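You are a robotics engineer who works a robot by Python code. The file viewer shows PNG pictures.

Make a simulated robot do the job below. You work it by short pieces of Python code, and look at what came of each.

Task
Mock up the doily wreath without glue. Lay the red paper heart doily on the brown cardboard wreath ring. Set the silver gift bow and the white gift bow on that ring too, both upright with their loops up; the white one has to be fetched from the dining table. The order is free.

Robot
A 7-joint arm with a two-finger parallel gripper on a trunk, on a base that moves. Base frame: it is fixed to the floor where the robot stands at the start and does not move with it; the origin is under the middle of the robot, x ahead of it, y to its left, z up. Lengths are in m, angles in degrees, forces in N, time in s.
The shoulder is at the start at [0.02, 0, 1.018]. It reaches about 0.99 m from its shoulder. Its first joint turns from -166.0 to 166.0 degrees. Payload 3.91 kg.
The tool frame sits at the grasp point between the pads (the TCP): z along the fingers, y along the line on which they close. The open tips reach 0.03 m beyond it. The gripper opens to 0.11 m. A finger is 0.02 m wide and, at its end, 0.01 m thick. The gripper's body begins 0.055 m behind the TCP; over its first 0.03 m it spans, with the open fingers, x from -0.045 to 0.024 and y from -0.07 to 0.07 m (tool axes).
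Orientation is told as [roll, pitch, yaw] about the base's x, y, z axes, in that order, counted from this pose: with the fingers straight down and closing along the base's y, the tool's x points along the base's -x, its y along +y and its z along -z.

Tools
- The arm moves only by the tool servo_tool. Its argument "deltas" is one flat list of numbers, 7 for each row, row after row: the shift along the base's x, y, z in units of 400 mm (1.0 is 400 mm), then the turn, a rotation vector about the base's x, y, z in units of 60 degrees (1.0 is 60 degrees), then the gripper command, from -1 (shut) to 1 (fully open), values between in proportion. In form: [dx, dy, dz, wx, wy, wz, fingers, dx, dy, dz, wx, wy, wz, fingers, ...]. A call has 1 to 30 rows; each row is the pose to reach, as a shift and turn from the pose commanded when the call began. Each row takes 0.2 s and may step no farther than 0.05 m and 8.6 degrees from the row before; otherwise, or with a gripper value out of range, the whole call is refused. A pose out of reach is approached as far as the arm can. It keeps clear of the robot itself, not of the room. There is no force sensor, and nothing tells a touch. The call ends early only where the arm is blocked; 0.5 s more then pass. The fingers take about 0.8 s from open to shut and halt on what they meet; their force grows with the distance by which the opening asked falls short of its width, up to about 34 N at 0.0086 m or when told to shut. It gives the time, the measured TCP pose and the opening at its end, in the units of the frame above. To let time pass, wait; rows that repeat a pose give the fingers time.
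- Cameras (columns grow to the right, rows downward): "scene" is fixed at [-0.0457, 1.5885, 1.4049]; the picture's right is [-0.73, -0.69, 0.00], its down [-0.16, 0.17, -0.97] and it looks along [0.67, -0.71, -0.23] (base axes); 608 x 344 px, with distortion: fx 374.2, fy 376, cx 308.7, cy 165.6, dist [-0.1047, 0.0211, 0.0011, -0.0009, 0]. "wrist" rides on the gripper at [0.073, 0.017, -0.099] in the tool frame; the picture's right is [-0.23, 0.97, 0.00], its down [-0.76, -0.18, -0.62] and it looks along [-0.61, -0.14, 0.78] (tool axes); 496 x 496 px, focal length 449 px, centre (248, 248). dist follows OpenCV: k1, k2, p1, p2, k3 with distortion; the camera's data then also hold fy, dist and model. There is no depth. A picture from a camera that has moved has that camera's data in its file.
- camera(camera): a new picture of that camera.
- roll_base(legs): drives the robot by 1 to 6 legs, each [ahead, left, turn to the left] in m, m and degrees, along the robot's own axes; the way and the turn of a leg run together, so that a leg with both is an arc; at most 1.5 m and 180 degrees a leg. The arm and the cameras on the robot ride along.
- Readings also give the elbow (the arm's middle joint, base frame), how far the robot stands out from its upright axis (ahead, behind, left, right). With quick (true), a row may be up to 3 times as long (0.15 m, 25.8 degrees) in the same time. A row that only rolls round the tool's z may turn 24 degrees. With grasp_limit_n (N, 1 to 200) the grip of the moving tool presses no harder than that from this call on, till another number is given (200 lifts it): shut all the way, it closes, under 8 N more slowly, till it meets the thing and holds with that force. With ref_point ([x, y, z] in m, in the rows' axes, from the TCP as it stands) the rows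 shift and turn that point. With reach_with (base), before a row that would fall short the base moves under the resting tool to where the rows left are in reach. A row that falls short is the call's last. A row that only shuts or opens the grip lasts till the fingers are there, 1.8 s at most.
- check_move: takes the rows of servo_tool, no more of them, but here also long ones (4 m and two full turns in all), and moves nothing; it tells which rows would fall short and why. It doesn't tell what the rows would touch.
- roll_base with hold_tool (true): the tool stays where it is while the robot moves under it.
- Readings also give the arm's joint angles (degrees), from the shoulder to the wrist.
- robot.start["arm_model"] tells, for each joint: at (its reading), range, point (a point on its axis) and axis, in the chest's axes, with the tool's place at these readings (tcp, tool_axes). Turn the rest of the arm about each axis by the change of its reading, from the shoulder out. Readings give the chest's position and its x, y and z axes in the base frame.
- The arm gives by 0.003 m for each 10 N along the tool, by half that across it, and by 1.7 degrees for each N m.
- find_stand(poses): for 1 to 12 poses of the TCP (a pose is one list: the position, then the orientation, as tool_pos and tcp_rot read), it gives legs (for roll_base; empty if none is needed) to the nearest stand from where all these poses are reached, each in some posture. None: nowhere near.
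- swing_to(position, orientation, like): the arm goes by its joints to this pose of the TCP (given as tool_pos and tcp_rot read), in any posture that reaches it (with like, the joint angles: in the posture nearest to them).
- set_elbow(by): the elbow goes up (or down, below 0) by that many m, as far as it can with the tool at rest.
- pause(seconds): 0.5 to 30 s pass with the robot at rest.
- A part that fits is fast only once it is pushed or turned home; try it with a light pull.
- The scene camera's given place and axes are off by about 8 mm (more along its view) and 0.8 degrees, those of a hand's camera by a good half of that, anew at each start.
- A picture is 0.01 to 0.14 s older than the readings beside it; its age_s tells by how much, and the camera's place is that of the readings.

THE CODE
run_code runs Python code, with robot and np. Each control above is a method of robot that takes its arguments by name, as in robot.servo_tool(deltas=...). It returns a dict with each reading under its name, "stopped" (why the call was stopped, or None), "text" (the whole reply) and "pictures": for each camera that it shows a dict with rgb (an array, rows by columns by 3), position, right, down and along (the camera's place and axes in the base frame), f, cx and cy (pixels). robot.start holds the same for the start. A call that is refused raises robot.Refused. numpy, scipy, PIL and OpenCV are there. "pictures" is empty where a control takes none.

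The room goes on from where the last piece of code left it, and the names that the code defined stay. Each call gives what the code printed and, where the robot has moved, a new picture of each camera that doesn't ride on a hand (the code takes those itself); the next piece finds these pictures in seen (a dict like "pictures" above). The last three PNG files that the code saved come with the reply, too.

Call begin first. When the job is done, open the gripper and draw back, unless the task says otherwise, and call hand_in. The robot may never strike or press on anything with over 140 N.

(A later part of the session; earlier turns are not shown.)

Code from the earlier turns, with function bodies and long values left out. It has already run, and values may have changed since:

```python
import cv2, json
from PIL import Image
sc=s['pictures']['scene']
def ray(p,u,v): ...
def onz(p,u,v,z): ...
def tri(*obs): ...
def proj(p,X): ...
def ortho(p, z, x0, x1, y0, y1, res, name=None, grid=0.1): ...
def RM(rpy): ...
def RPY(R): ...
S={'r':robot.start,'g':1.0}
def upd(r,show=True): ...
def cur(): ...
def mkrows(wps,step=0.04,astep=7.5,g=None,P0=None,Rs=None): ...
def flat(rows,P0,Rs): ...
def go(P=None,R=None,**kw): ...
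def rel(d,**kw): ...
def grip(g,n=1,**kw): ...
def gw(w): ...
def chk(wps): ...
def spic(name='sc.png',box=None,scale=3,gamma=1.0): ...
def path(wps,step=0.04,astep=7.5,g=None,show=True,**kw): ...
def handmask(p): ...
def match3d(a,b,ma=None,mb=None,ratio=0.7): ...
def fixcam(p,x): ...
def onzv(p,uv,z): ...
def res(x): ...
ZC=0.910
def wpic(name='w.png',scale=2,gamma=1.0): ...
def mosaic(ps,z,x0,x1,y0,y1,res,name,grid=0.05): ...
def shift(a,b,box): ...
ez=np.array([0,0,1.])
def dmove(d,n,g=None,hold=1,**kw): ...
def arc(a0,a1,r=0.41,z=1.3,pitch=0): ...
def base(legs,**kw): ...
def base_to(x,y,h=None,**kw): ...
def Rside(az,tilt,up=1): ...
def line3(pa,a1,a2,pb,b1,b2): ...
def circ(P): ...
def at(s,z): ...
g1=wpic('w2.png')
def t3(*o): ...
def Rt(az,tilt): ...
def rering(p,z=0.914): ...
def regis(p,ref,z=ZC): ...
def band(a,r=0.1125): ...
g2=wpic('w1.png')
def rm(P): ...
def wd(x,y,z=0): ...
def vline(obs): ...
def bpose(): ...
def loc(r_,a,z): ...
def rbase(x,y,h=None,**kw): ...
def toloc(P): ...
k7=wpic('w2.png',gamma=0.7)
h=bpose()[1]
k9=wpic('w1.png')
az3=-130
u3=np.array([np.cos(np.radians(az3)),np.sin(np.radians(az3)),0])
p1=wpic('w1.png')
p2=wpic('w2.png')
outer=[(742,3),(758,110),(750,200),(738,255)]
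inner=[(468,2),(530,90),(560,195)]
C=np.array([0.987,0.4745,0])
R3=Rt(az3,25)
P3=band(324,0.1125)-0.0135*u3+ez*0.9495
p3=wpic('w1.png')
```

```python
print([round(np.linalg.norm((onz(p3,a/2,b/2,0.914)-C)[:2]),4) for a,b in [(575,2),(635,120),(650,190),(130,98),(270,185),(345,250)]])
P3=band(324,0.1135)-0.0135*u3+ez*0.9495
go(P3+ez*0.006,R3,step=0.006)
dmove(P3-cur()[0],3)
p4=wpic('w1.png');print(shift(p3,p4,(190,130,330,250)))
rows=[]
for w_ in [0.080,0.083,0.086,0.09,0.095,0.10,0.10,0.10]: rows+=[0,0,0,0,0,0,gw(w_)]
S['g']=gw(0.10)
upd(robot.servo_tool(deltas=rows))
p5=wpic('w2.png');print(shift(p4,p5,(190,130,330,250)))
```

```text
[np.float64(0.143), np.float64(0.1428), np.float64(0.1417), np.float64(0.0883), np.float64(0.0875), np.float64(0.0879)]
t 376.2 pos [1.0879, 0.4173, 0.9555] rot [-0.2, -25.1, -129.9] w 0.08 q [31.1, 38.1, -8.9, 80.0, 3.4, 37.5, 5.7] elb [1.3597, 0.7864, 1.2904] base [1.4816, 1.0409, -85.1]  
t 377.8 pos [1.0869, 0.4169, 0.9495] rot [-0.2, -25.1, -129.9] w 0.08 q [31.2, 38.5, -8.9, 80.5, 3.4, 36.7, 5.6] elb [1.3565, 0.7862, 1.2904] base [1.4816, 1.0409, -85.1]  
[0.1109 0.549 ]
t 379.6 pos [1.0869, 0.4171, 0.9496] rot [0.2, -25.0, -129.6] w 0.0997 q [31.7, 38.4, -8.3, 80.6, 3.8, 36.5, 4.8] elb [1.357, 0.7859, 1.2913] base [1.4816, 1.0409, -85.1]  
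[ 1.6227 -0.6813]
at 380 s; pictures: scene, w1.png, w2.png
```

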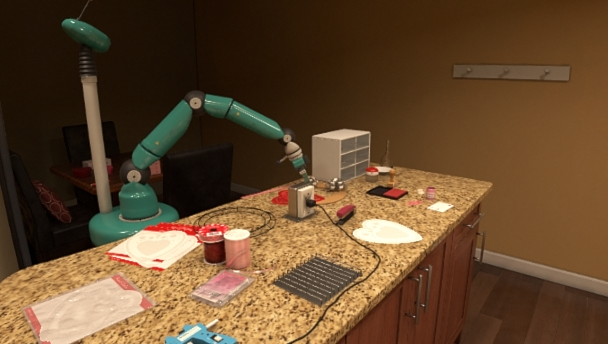

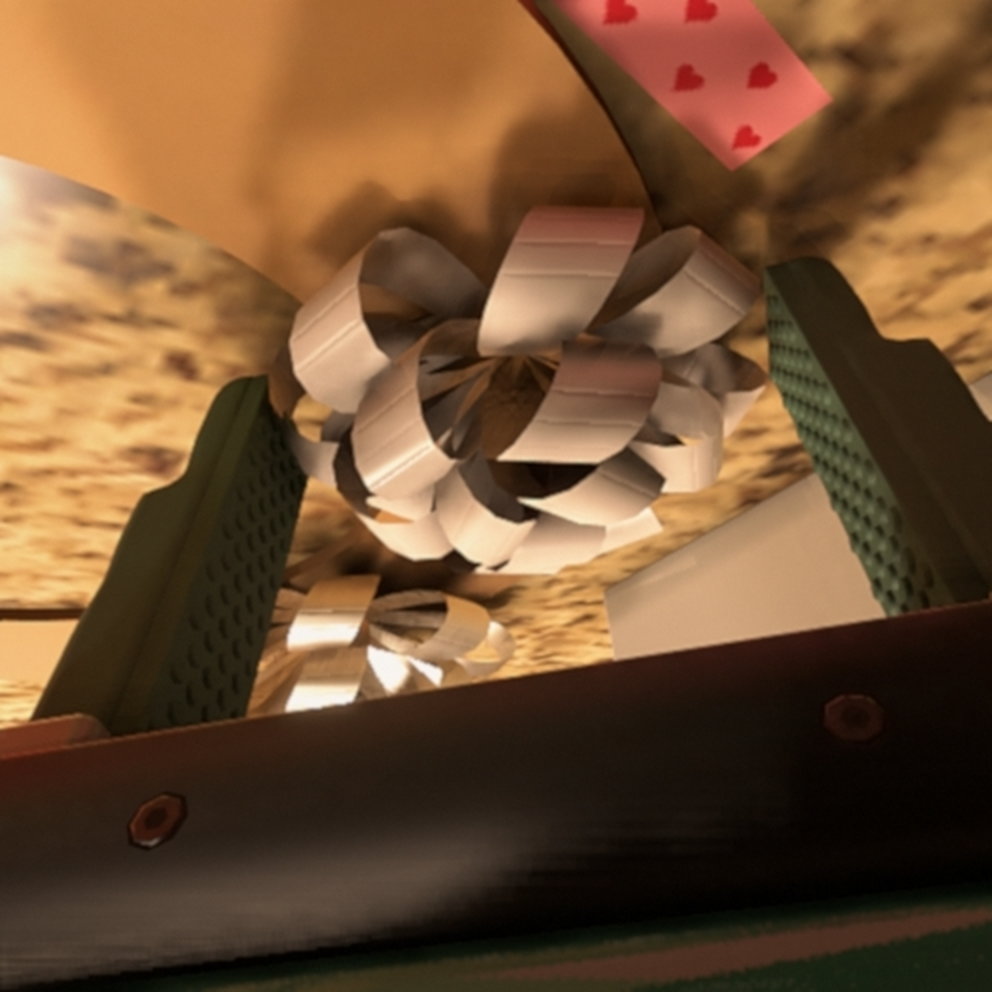

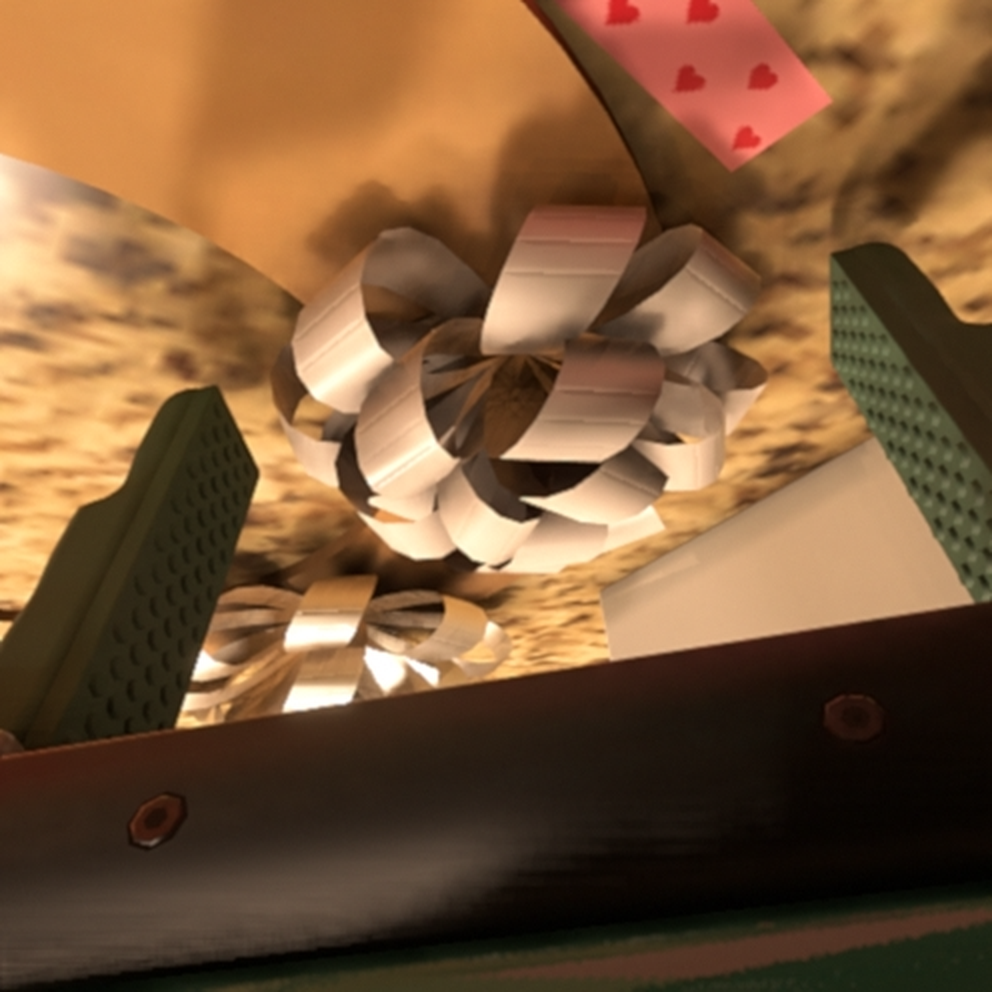

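```python
dmove(ez*0.07-0.015*u3,8)
go([1.10,0.58,1.22],Rt(-135,0),g=1,step=0.03)
q1=wpic('w1.png')
go([1.23,0.60,1.12],Rt(-165,-3),step=0.03)
q2=wpic('w2.png')
_=mosaic([q1,q2],0.912,0.8,1.25,0.27,0.78,0.0005,'m.png')
```

```text
t 381.9 pos [1.0971, 0.4296, 1.0193] rot [0.2, -25.0, -129.7] w 0.0997 q [30.8, 32.2, -9.1, 80.2, 3.0, 43.0, 5.3] elb [1.3744, 0.813, 1.3178] base [1.4816, 1.0409, -85.1]  
t 384.3 pos [1.0985, 0.5802, 1.2192] rot [0.1, 0.2, -135.2] w 0.1096 q [38.4, 24.3, -11.9, 60.9, 4.9, 95.5, 1.3] elb [1.3713, 0.8696, 1.3473] base [1.4816, 1.0409, -85.1]  
t 386.0 pos [1.2323, 0.6, 1.1206] rot [-0.2, 2.6, -165.1] w 0.1096 q [25.4, 9.5, -12.3, 95.1, 3.7, 77.7, 41.6] elb [1.438, 0.9325, 1.3852] base [1.4816, 1.0409, -85.1]
at 386 s; pictures: scene, w1.png, w2.png, m.png
```

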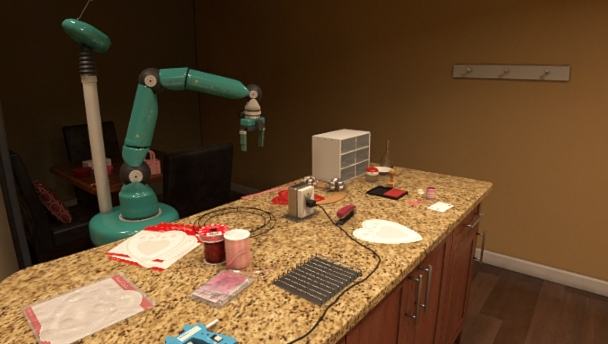

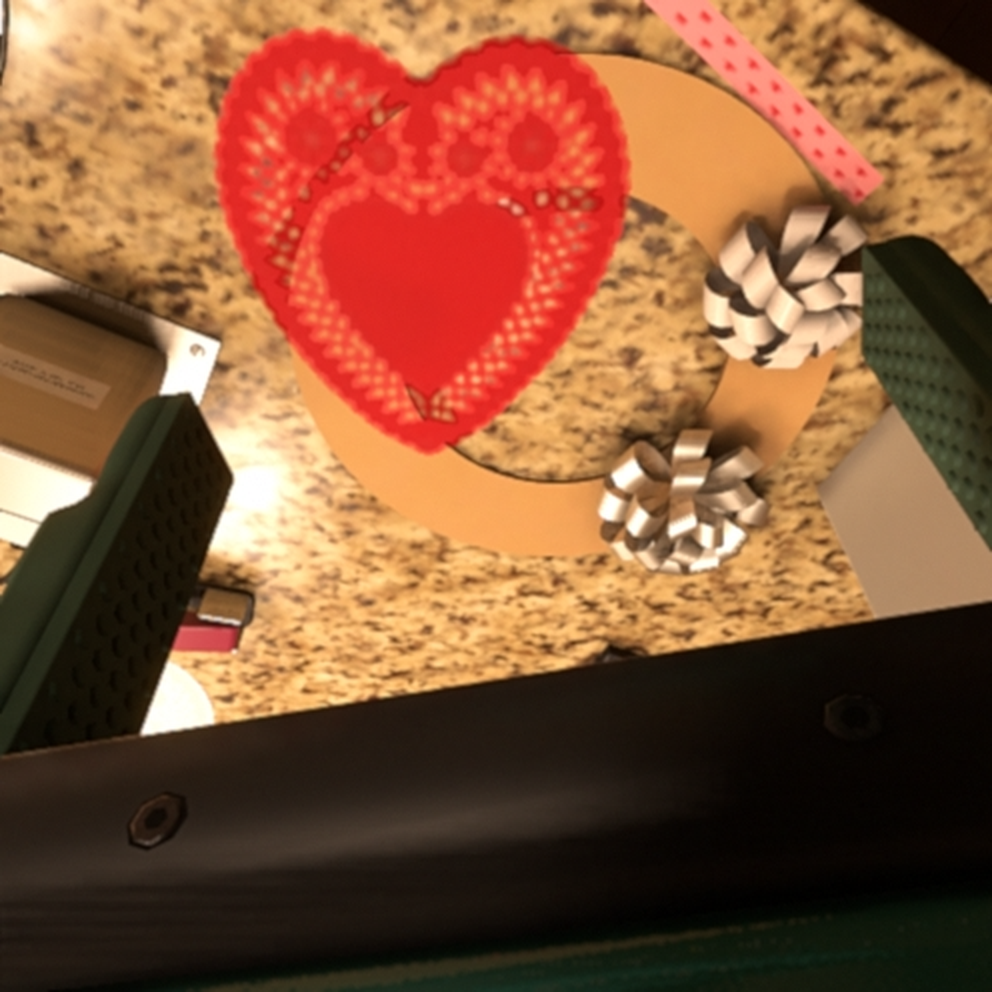

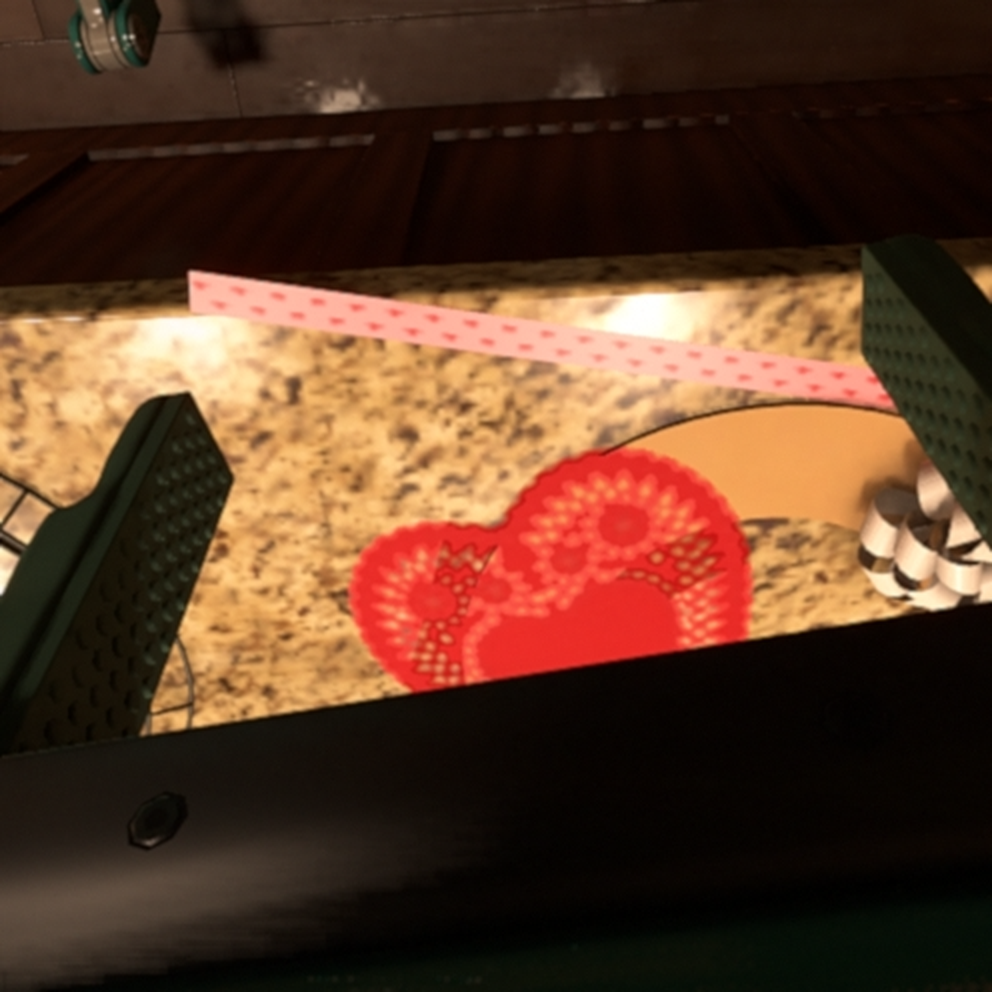

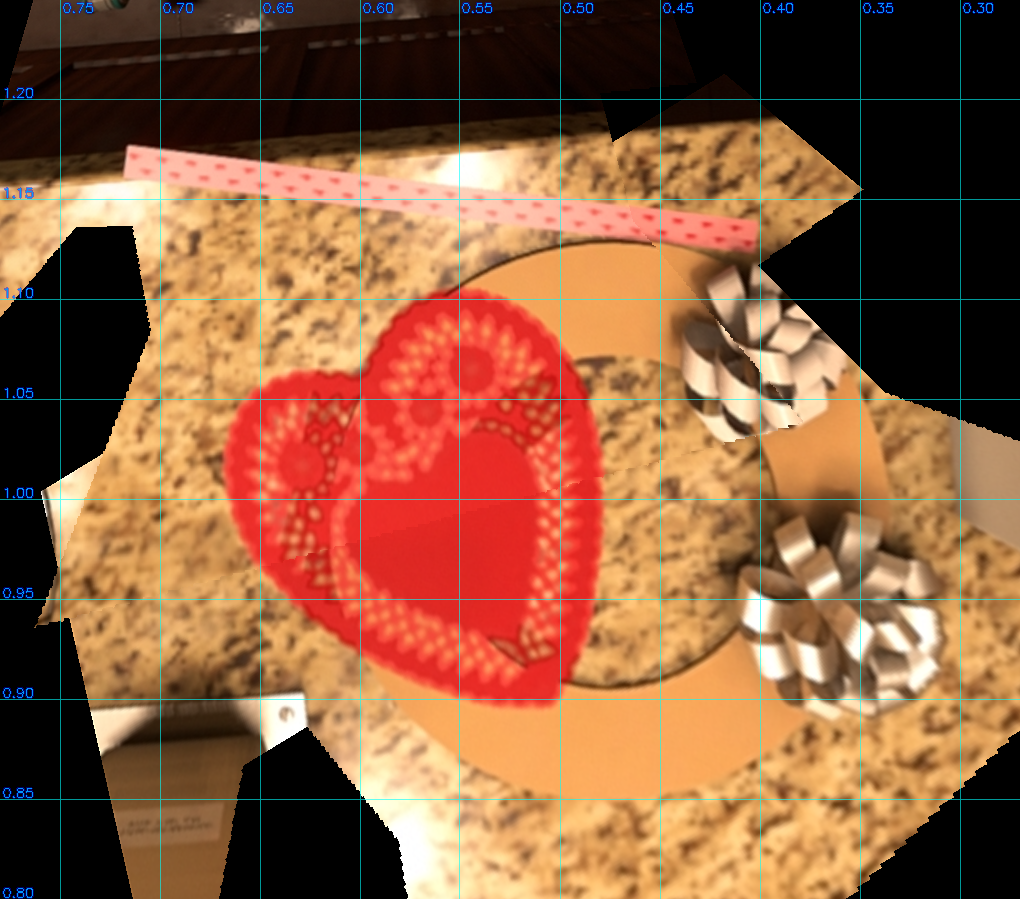

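```python
A=(onz(q2,189/2,270/2,ZC)+onz(q2,190/2,315/2,ZC))/2;Bq=(onz(q2,800/2,358/2,ZC)+onz(q2,800/2,394/2,ZC))/2
dr=(A-Bq)/np.linalg.norm(A-Bq);print(A,Bq,dr, 'edge',onz(q2,60/2,319/2,ZC),onz(q2,650/2,296/2,ZC))
Pr=Bq+dr*(0.578-Bq[1])/dr[1];azr=np.degrees(np.arctan2(dr[1],dr[0]))+90;print(Pr,azr)
Rr=Rt(azr,0)
go([Pr[0],Pr[1],1.0],Rr,g=gw(0.05),step=0.03)
go([Pr[0],Pr[1],0.952],Rr,step=0.012)
q3=wpic('w1.png')
z0=cur()[0][2]
d=np.array([Pr[0],Pr[1],0.944])-cur()[0];dmove(d,3)
tot=0.944
for k in range(4):
    tot-=0.0015
    r=robot.servo_tool(deltas=[0,0,-0.0015/0.4,0,0,0,S['g']]*3);upd(r,False);print(round(tot,4),r['tool_pos'],r['tcp_rot'])
q4=wpic('w2.png')
```

```text
[1.1678 0.718  0.91  ] [1.1403 0.4825 0.91  ] [ 0.1162  0.9932 -0.    ] edge [1.1557 0.7694 0.91  ] [1.1719 0.5459 0.91  ]
[1.1515 0.578  0.91  ] 173.3295265114744
t 387.4 pos [1.1512, 0.5781, 0.9996] rot [0.2, 0.3, 173.7] w 0.0907 q [28.6, 23.0, -16.7, 95.3, 7.6, 62.8, 53.7] elb [1.3962, 0.8583, 1.3483] base [1.4816, 1.0409, -85.1]  
t 388.8 pos [1.1508, 0.5773, 0.9523] rot [-0.3, 0.0, 173.2] w 0.0699 q [30.0, 26.1, -14.7, 97.9, 7.6, 57.2, 54.3] elb [1.3872, 0.8416, 1.344] base [1.4816, 1.0409, -85.1]  
t 391.1 pos [1.1515, 0.5789, 0.943] rot [-0.4, 0.0, 173.2] w 0.05 q [30.0, 26.5, -14.6, 98.4, 7.7, 56.3, 54.1] elb [1.3879, 0.8425, 1.3414] base [1.4816, 1.0409, -85.1]  
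0.9425 [1.1516, 0.5785, 0.9427] [-0.4, 0.0, 173.2]
0.941 [1.1506, 0.5783, 0.9418] [-0.3, 0.0, 173.2]
0.9395 [1.1505, 0.5782, 0.9416] [0.0, 0.1, 173.3]
0.938 [1.1503, 0.578, 0.9416] [0.0, 0.1, 173.3]
at 394 s; pictures: scene, w1.png, w2.png
```

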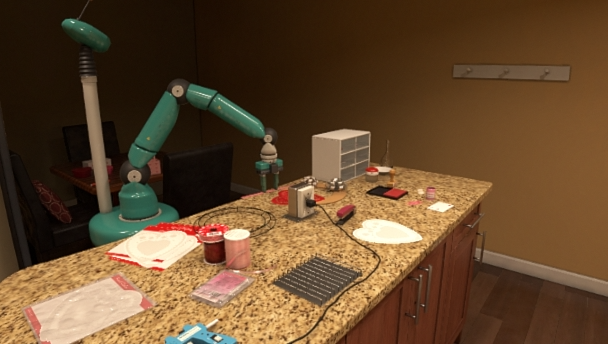

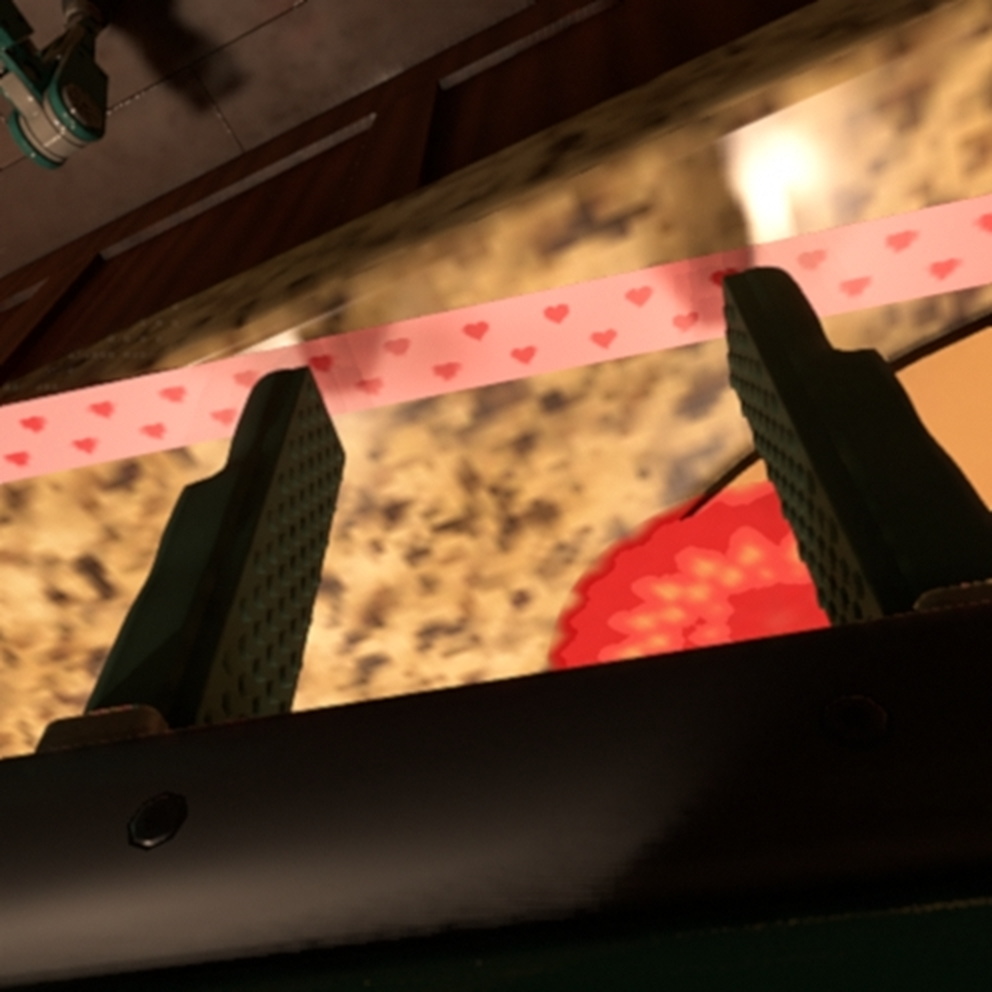

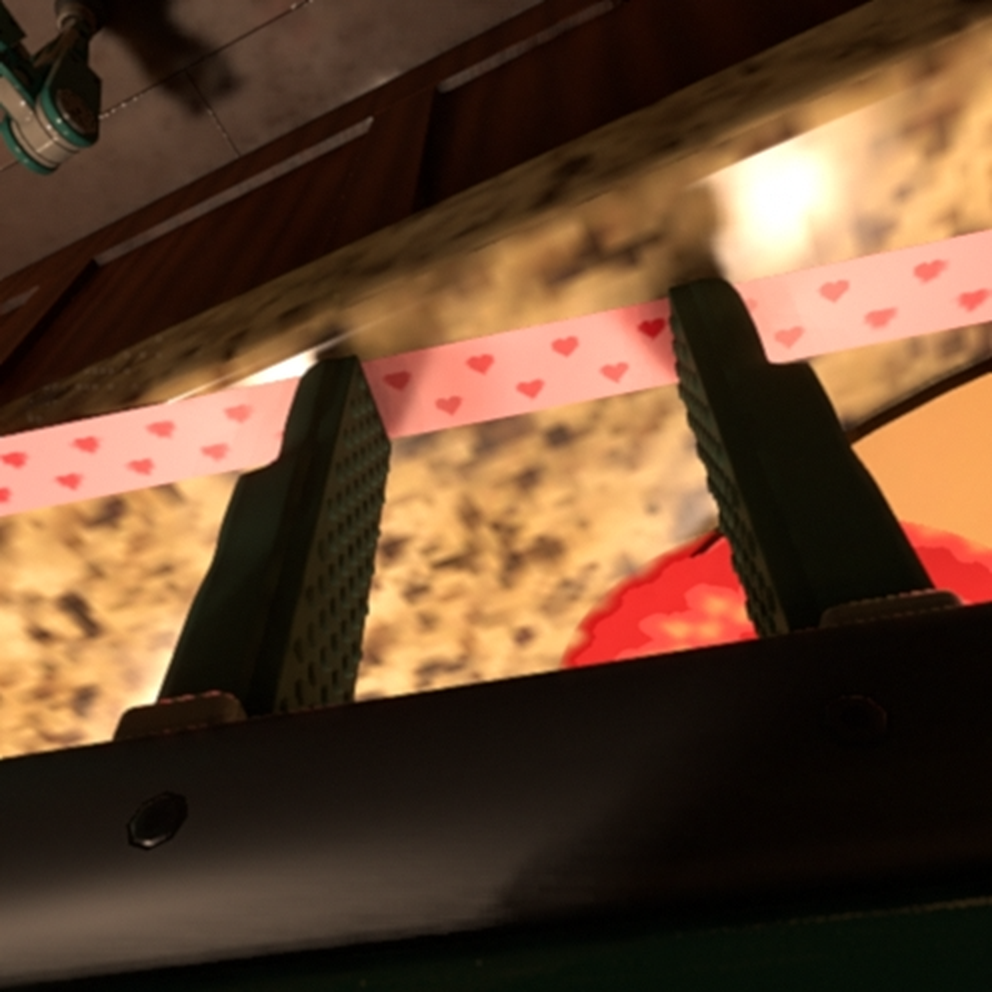

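```python
dmove([0,0,0.0012],1)
rows=[]
for i in list(range(1,11))+[10]:
    f=i/10;rows+=[-0.008*f/0.4,0,0,0,0,11.3*f/60,S['g']]
upd(robot.servo_tool(deltas=rows))
dmove([0,0,0.012],4)
dmove([0,0,0.06],3)
go([1.24,0.58,1.17],Rt(-165,-3),g=1,step=0.03)
q5=wpic('w1.png')
go([1.12,0.50,1.2],Rt(-150,0),step=0.03)
q6=wpic('w2.png')
_=mosaic([q6,q5],0.912,0.8,1.25,0.27,0.78,0.0005,'m.png')
```

```text
t 394.4 pos [1.1502, 0.5778, 0.9416] rot [0.0, 0.1, 173.3] w 0.0499 q [30.1, 26.8, -14.6, 98.6, 7.9, 55.7, 54.0] elb [1.3842, 0.8416, 1.3394] base [1.4816, 1.0409, -85.1]  
t 396.7 pos [1.1428, 0.5793, 0.9398] rot [0.0, -0.1, -175.8] w 0.0499 q [32.4, 27.1, -12.6, 97.8, 6.8, 55.7, 43.2] elb [1.3791, 0.8423, 1.3372] base [1.4816, 1.0409, -85.1]  
t 397.9 pos [1.143, 0.5787, 0.9513] rot [0.1, -0.1, -175.8] w 0.0499 q [32.2, 26.4, -12.8, 97.3, 6.7, 56.9, 43.4] elb [1.3831, 0.8447, 1.3411] base [1.4816, 1.0409, -85.1]  
t 399.0 pos [1.1431, 0.5795, 1.0103] rot [0.0, -0.1, -175.8] w 0.0499 q [31.6, 22.7, -13.6, 93.5, 5.7, 64.3, 44.1] elb [1.3937, 0.8644, 1.3528] base [1.4816, 1.0409, -85.1]  
t 400.8 pos [1.2389, 0.5793, 1.1713] rot [-0.2, 2.9, -164.7] w 0.1101 q [25.7, 11.1, -10.3, 85.8, 3.8, 85.6, 43.3] elb [1.4376, 0.9188, 1.3813] base [1.4816, 1.0409, -85.1]  
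t 402.2 pos [1.1206, 0.5014, 1.1998] rot [-0.1, 0.4, -150.2] w 0.1101 q [34.6, 34.1, -10.4, 48.4, 6.0, 98.3, 22.7] elb [1.3536, 0.816, 1.3121] base [1.4817, 1.041, -85.1]
at 402 s; pictures: scene, w1.png, w2.png, m.png
```

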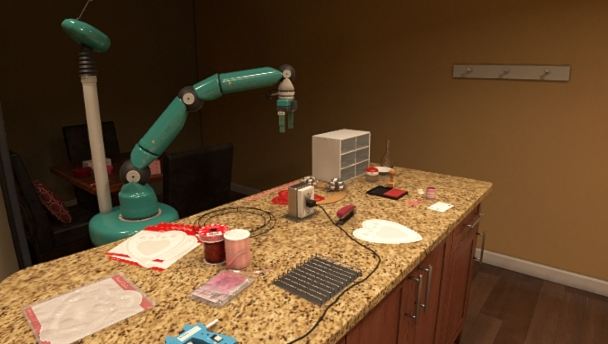

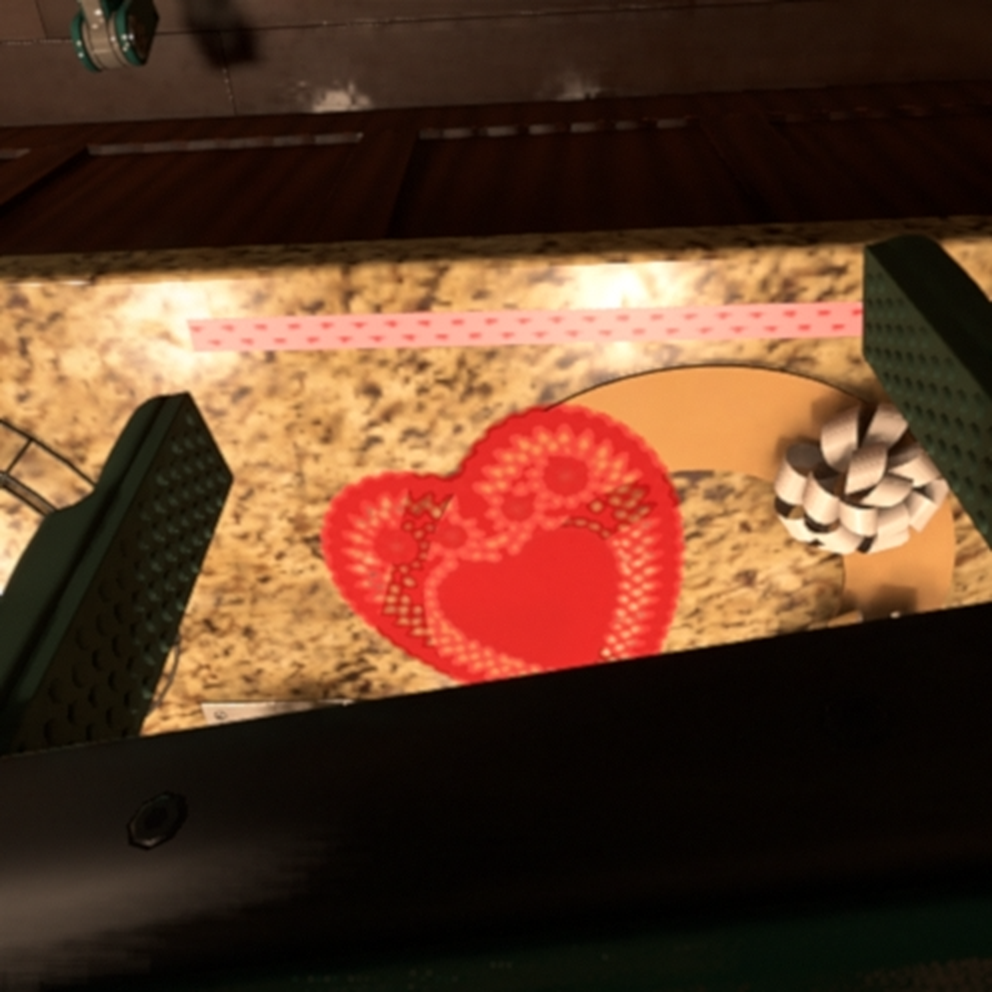

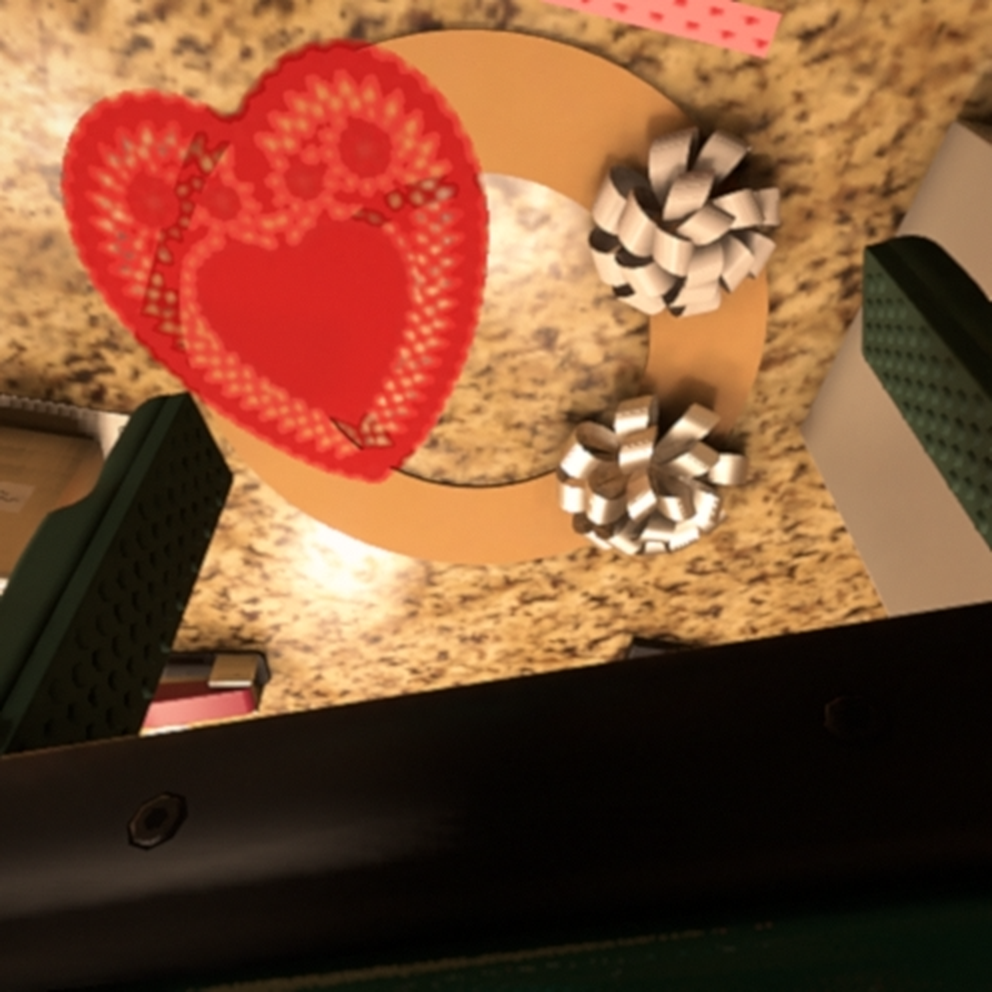

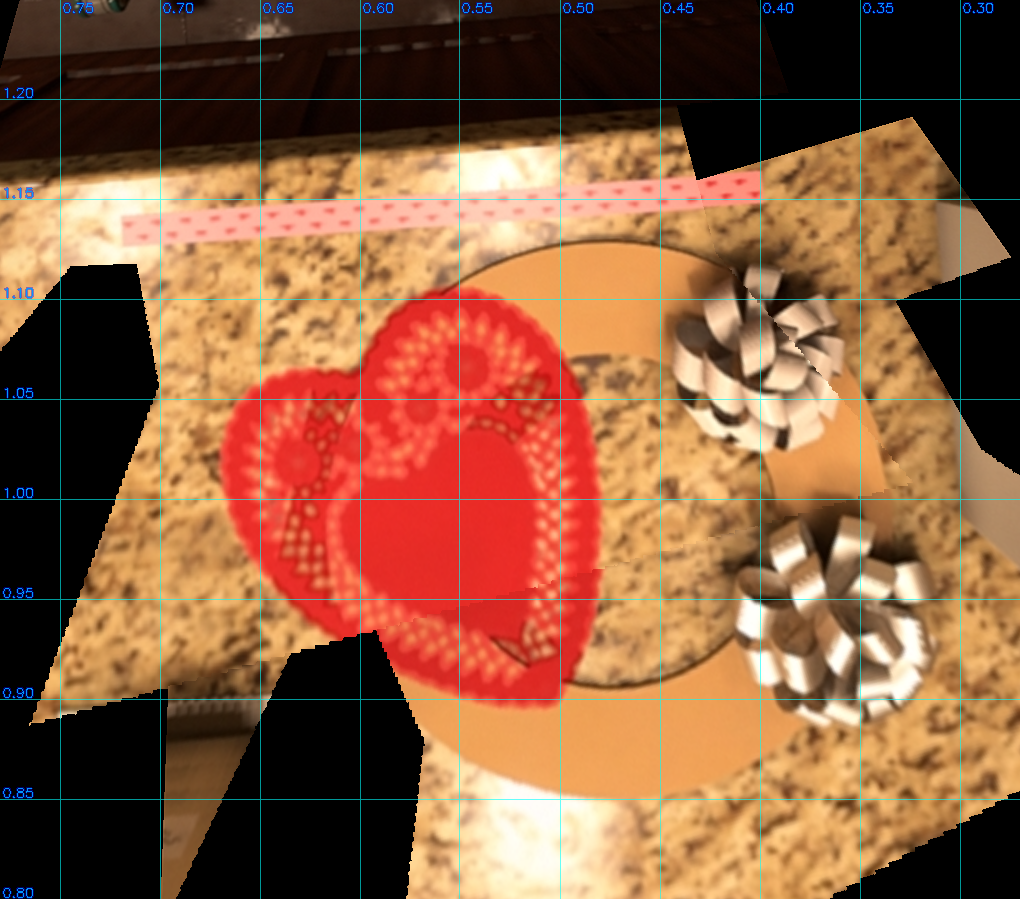

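```python
res_=0.0005
im=ortho(q1,0.914,0.8,1.2,0.3,0.72,res_,None,0).astype(int)
m=((im[...,0]>150)&(im[...,1]<75)&(im[...,2]<80)).astype(np.uint8)
m=cv2.morphologyEx(m,cv2.MORPH_CLOSE,np.ones((9,9)))
cs,_=cv2.findContours(m,cv2.RETR_EXTERNAL,cv2.CHAIN_APPROX_NONE);m[:]=0;cv2.drawContours(m,[max(cs,key=cv2.contourArea)],0,1,-1)
rr,cc=np.nonzero(m);X=1.2-rr*res_;Y=0.72-cc*res_;rad=np.hypot(X-0.987,Y-0.475)
print('doily centroid',X.mean(),Y.mean(),'r',np.hypot(X.mean()-.987,Y.mean()-.475),'on band',((rad>.085)&(rad<.141)).mean(),'inside outline',(rad<.141).mean())
for nm,(a,b) in dict(white=(685,222),silver=(648,470)).items():
    P=onz(q6,a/2,b/2,0.932);print(nm,P,np.hypot(P[0]-.987,P[1]-.475))
h=bpose()[1]
go(loc(0.42,-15,1.3),Rt(h-15,10),step=0.035)
robot.pause(seconds=2)
sf=spic('sc.png',None,2)
A=np.array(Image.fromarray(sc['rgb']).crop((0,110,520,344)).resize((1300,585),Image.LANCZOS));B_=np.array(Image.fromarray(sf['rgb']).crop((0,110,520,344)).resize((1300,585),Image.LANCZOS))
Image.fromarray(np.vstack([A,B_])).save('cmp.png')
```

```text
doily centroid 1.0029192394445618 0.5643048125044053 r 0.09071257752340792 on band 0.4418922252766617 inside outline 0.773939169662367
white [1.0836 0.4083 0.932 ] 0.11740195750003253
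silver [0.959  0.3736 0.932 ] 0.10514515414273458
t 404.7 pos [1.4087, 0.6244, 1.298] rot [0.0, -10.2, -99.8] w 0.1101 q [17.8, -9.3, 2.0, 90.2, 0.5, 88.8, -1.0] elb [1.4856, 1.0409, 1.3991] base [1.4815, 1.0408, -85.1]
at 407 s; pictures: scene, sc.png, cmp.png
```

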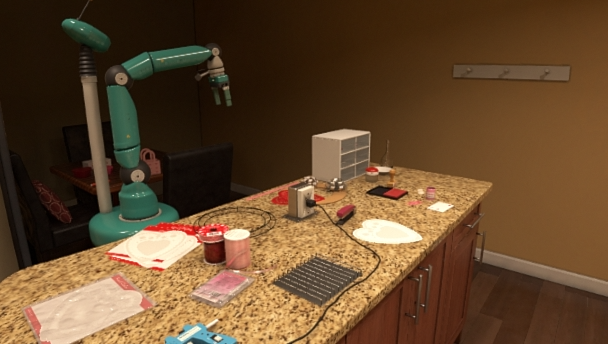

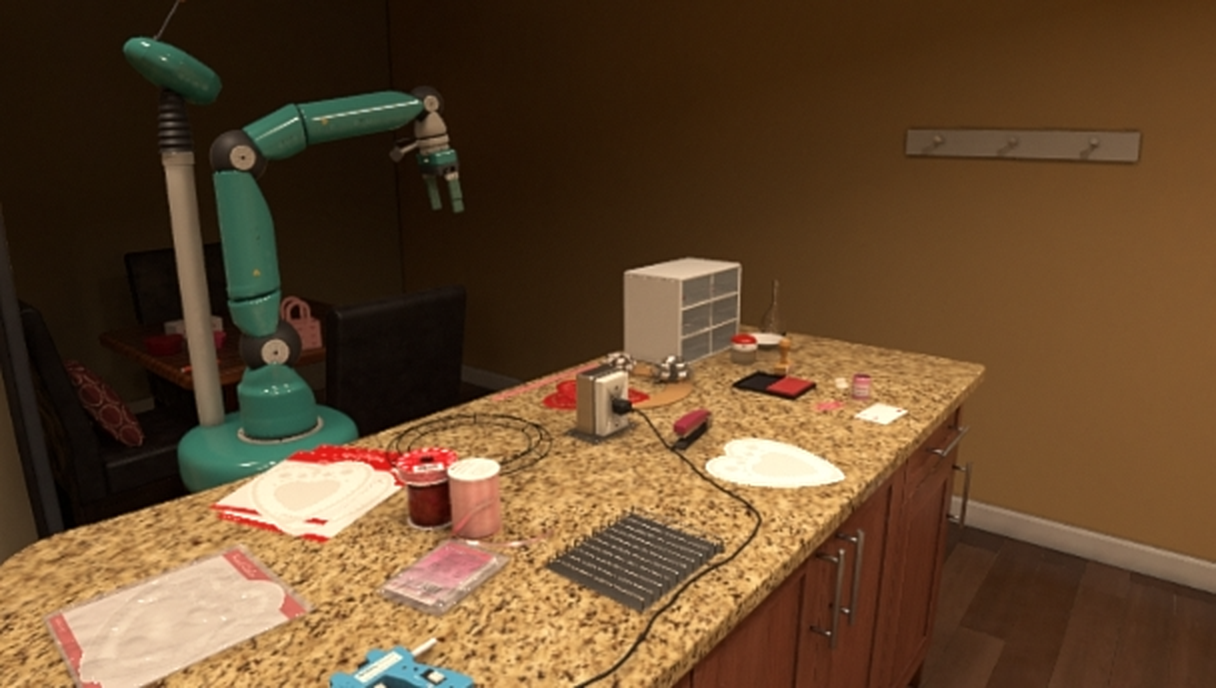

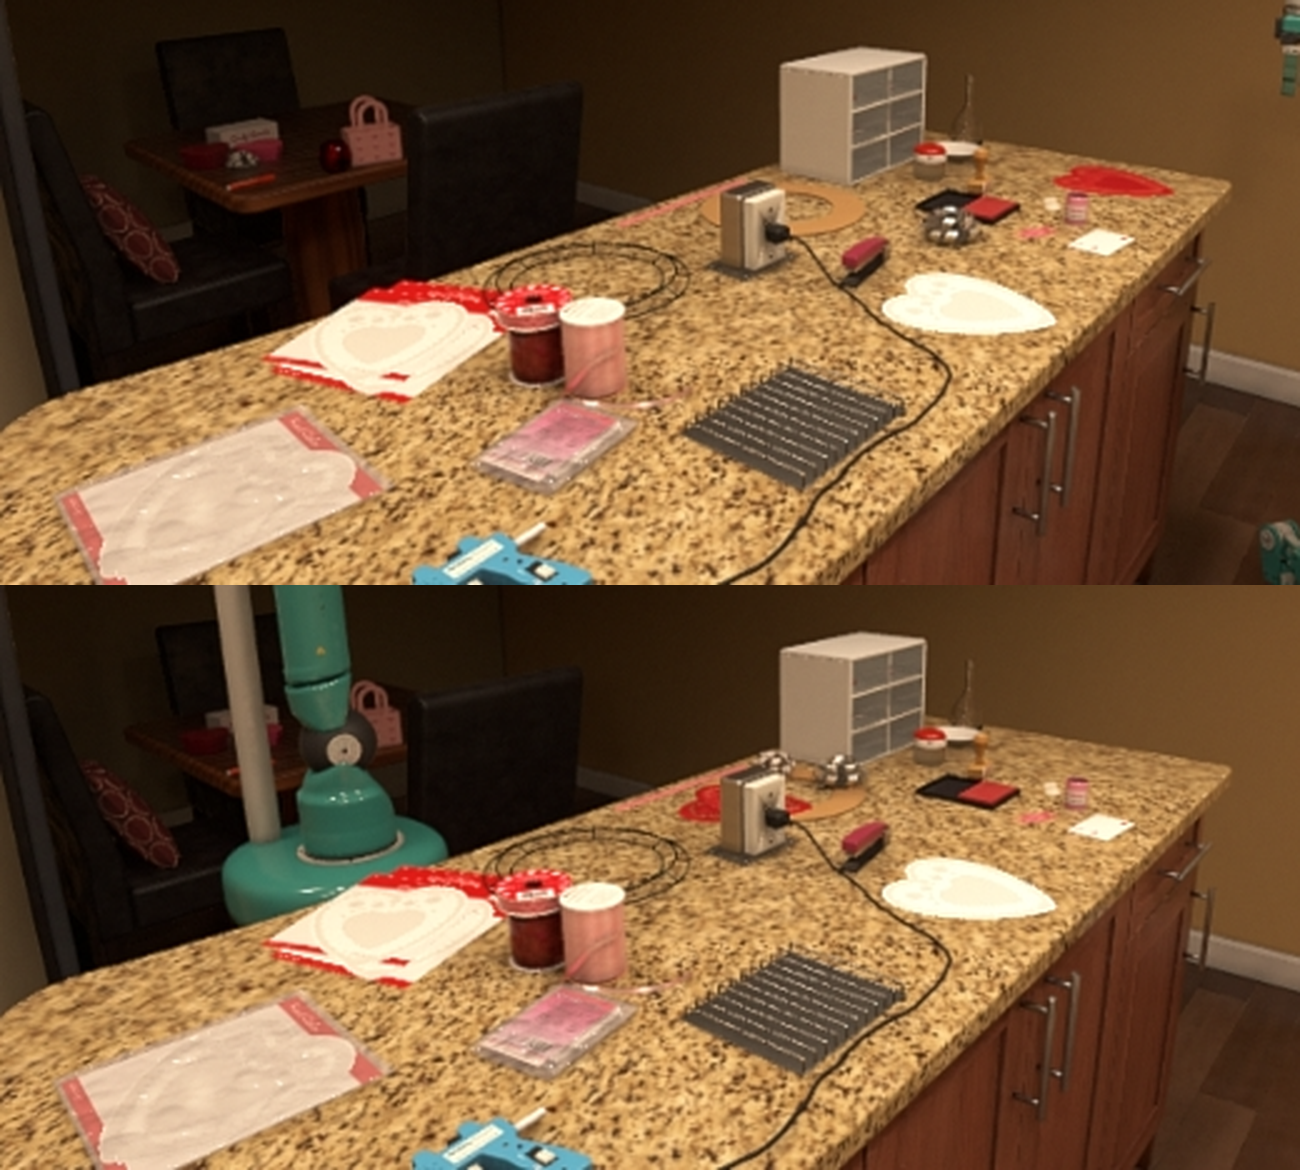

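Request:
hand_in()

```text
Handed in.
```

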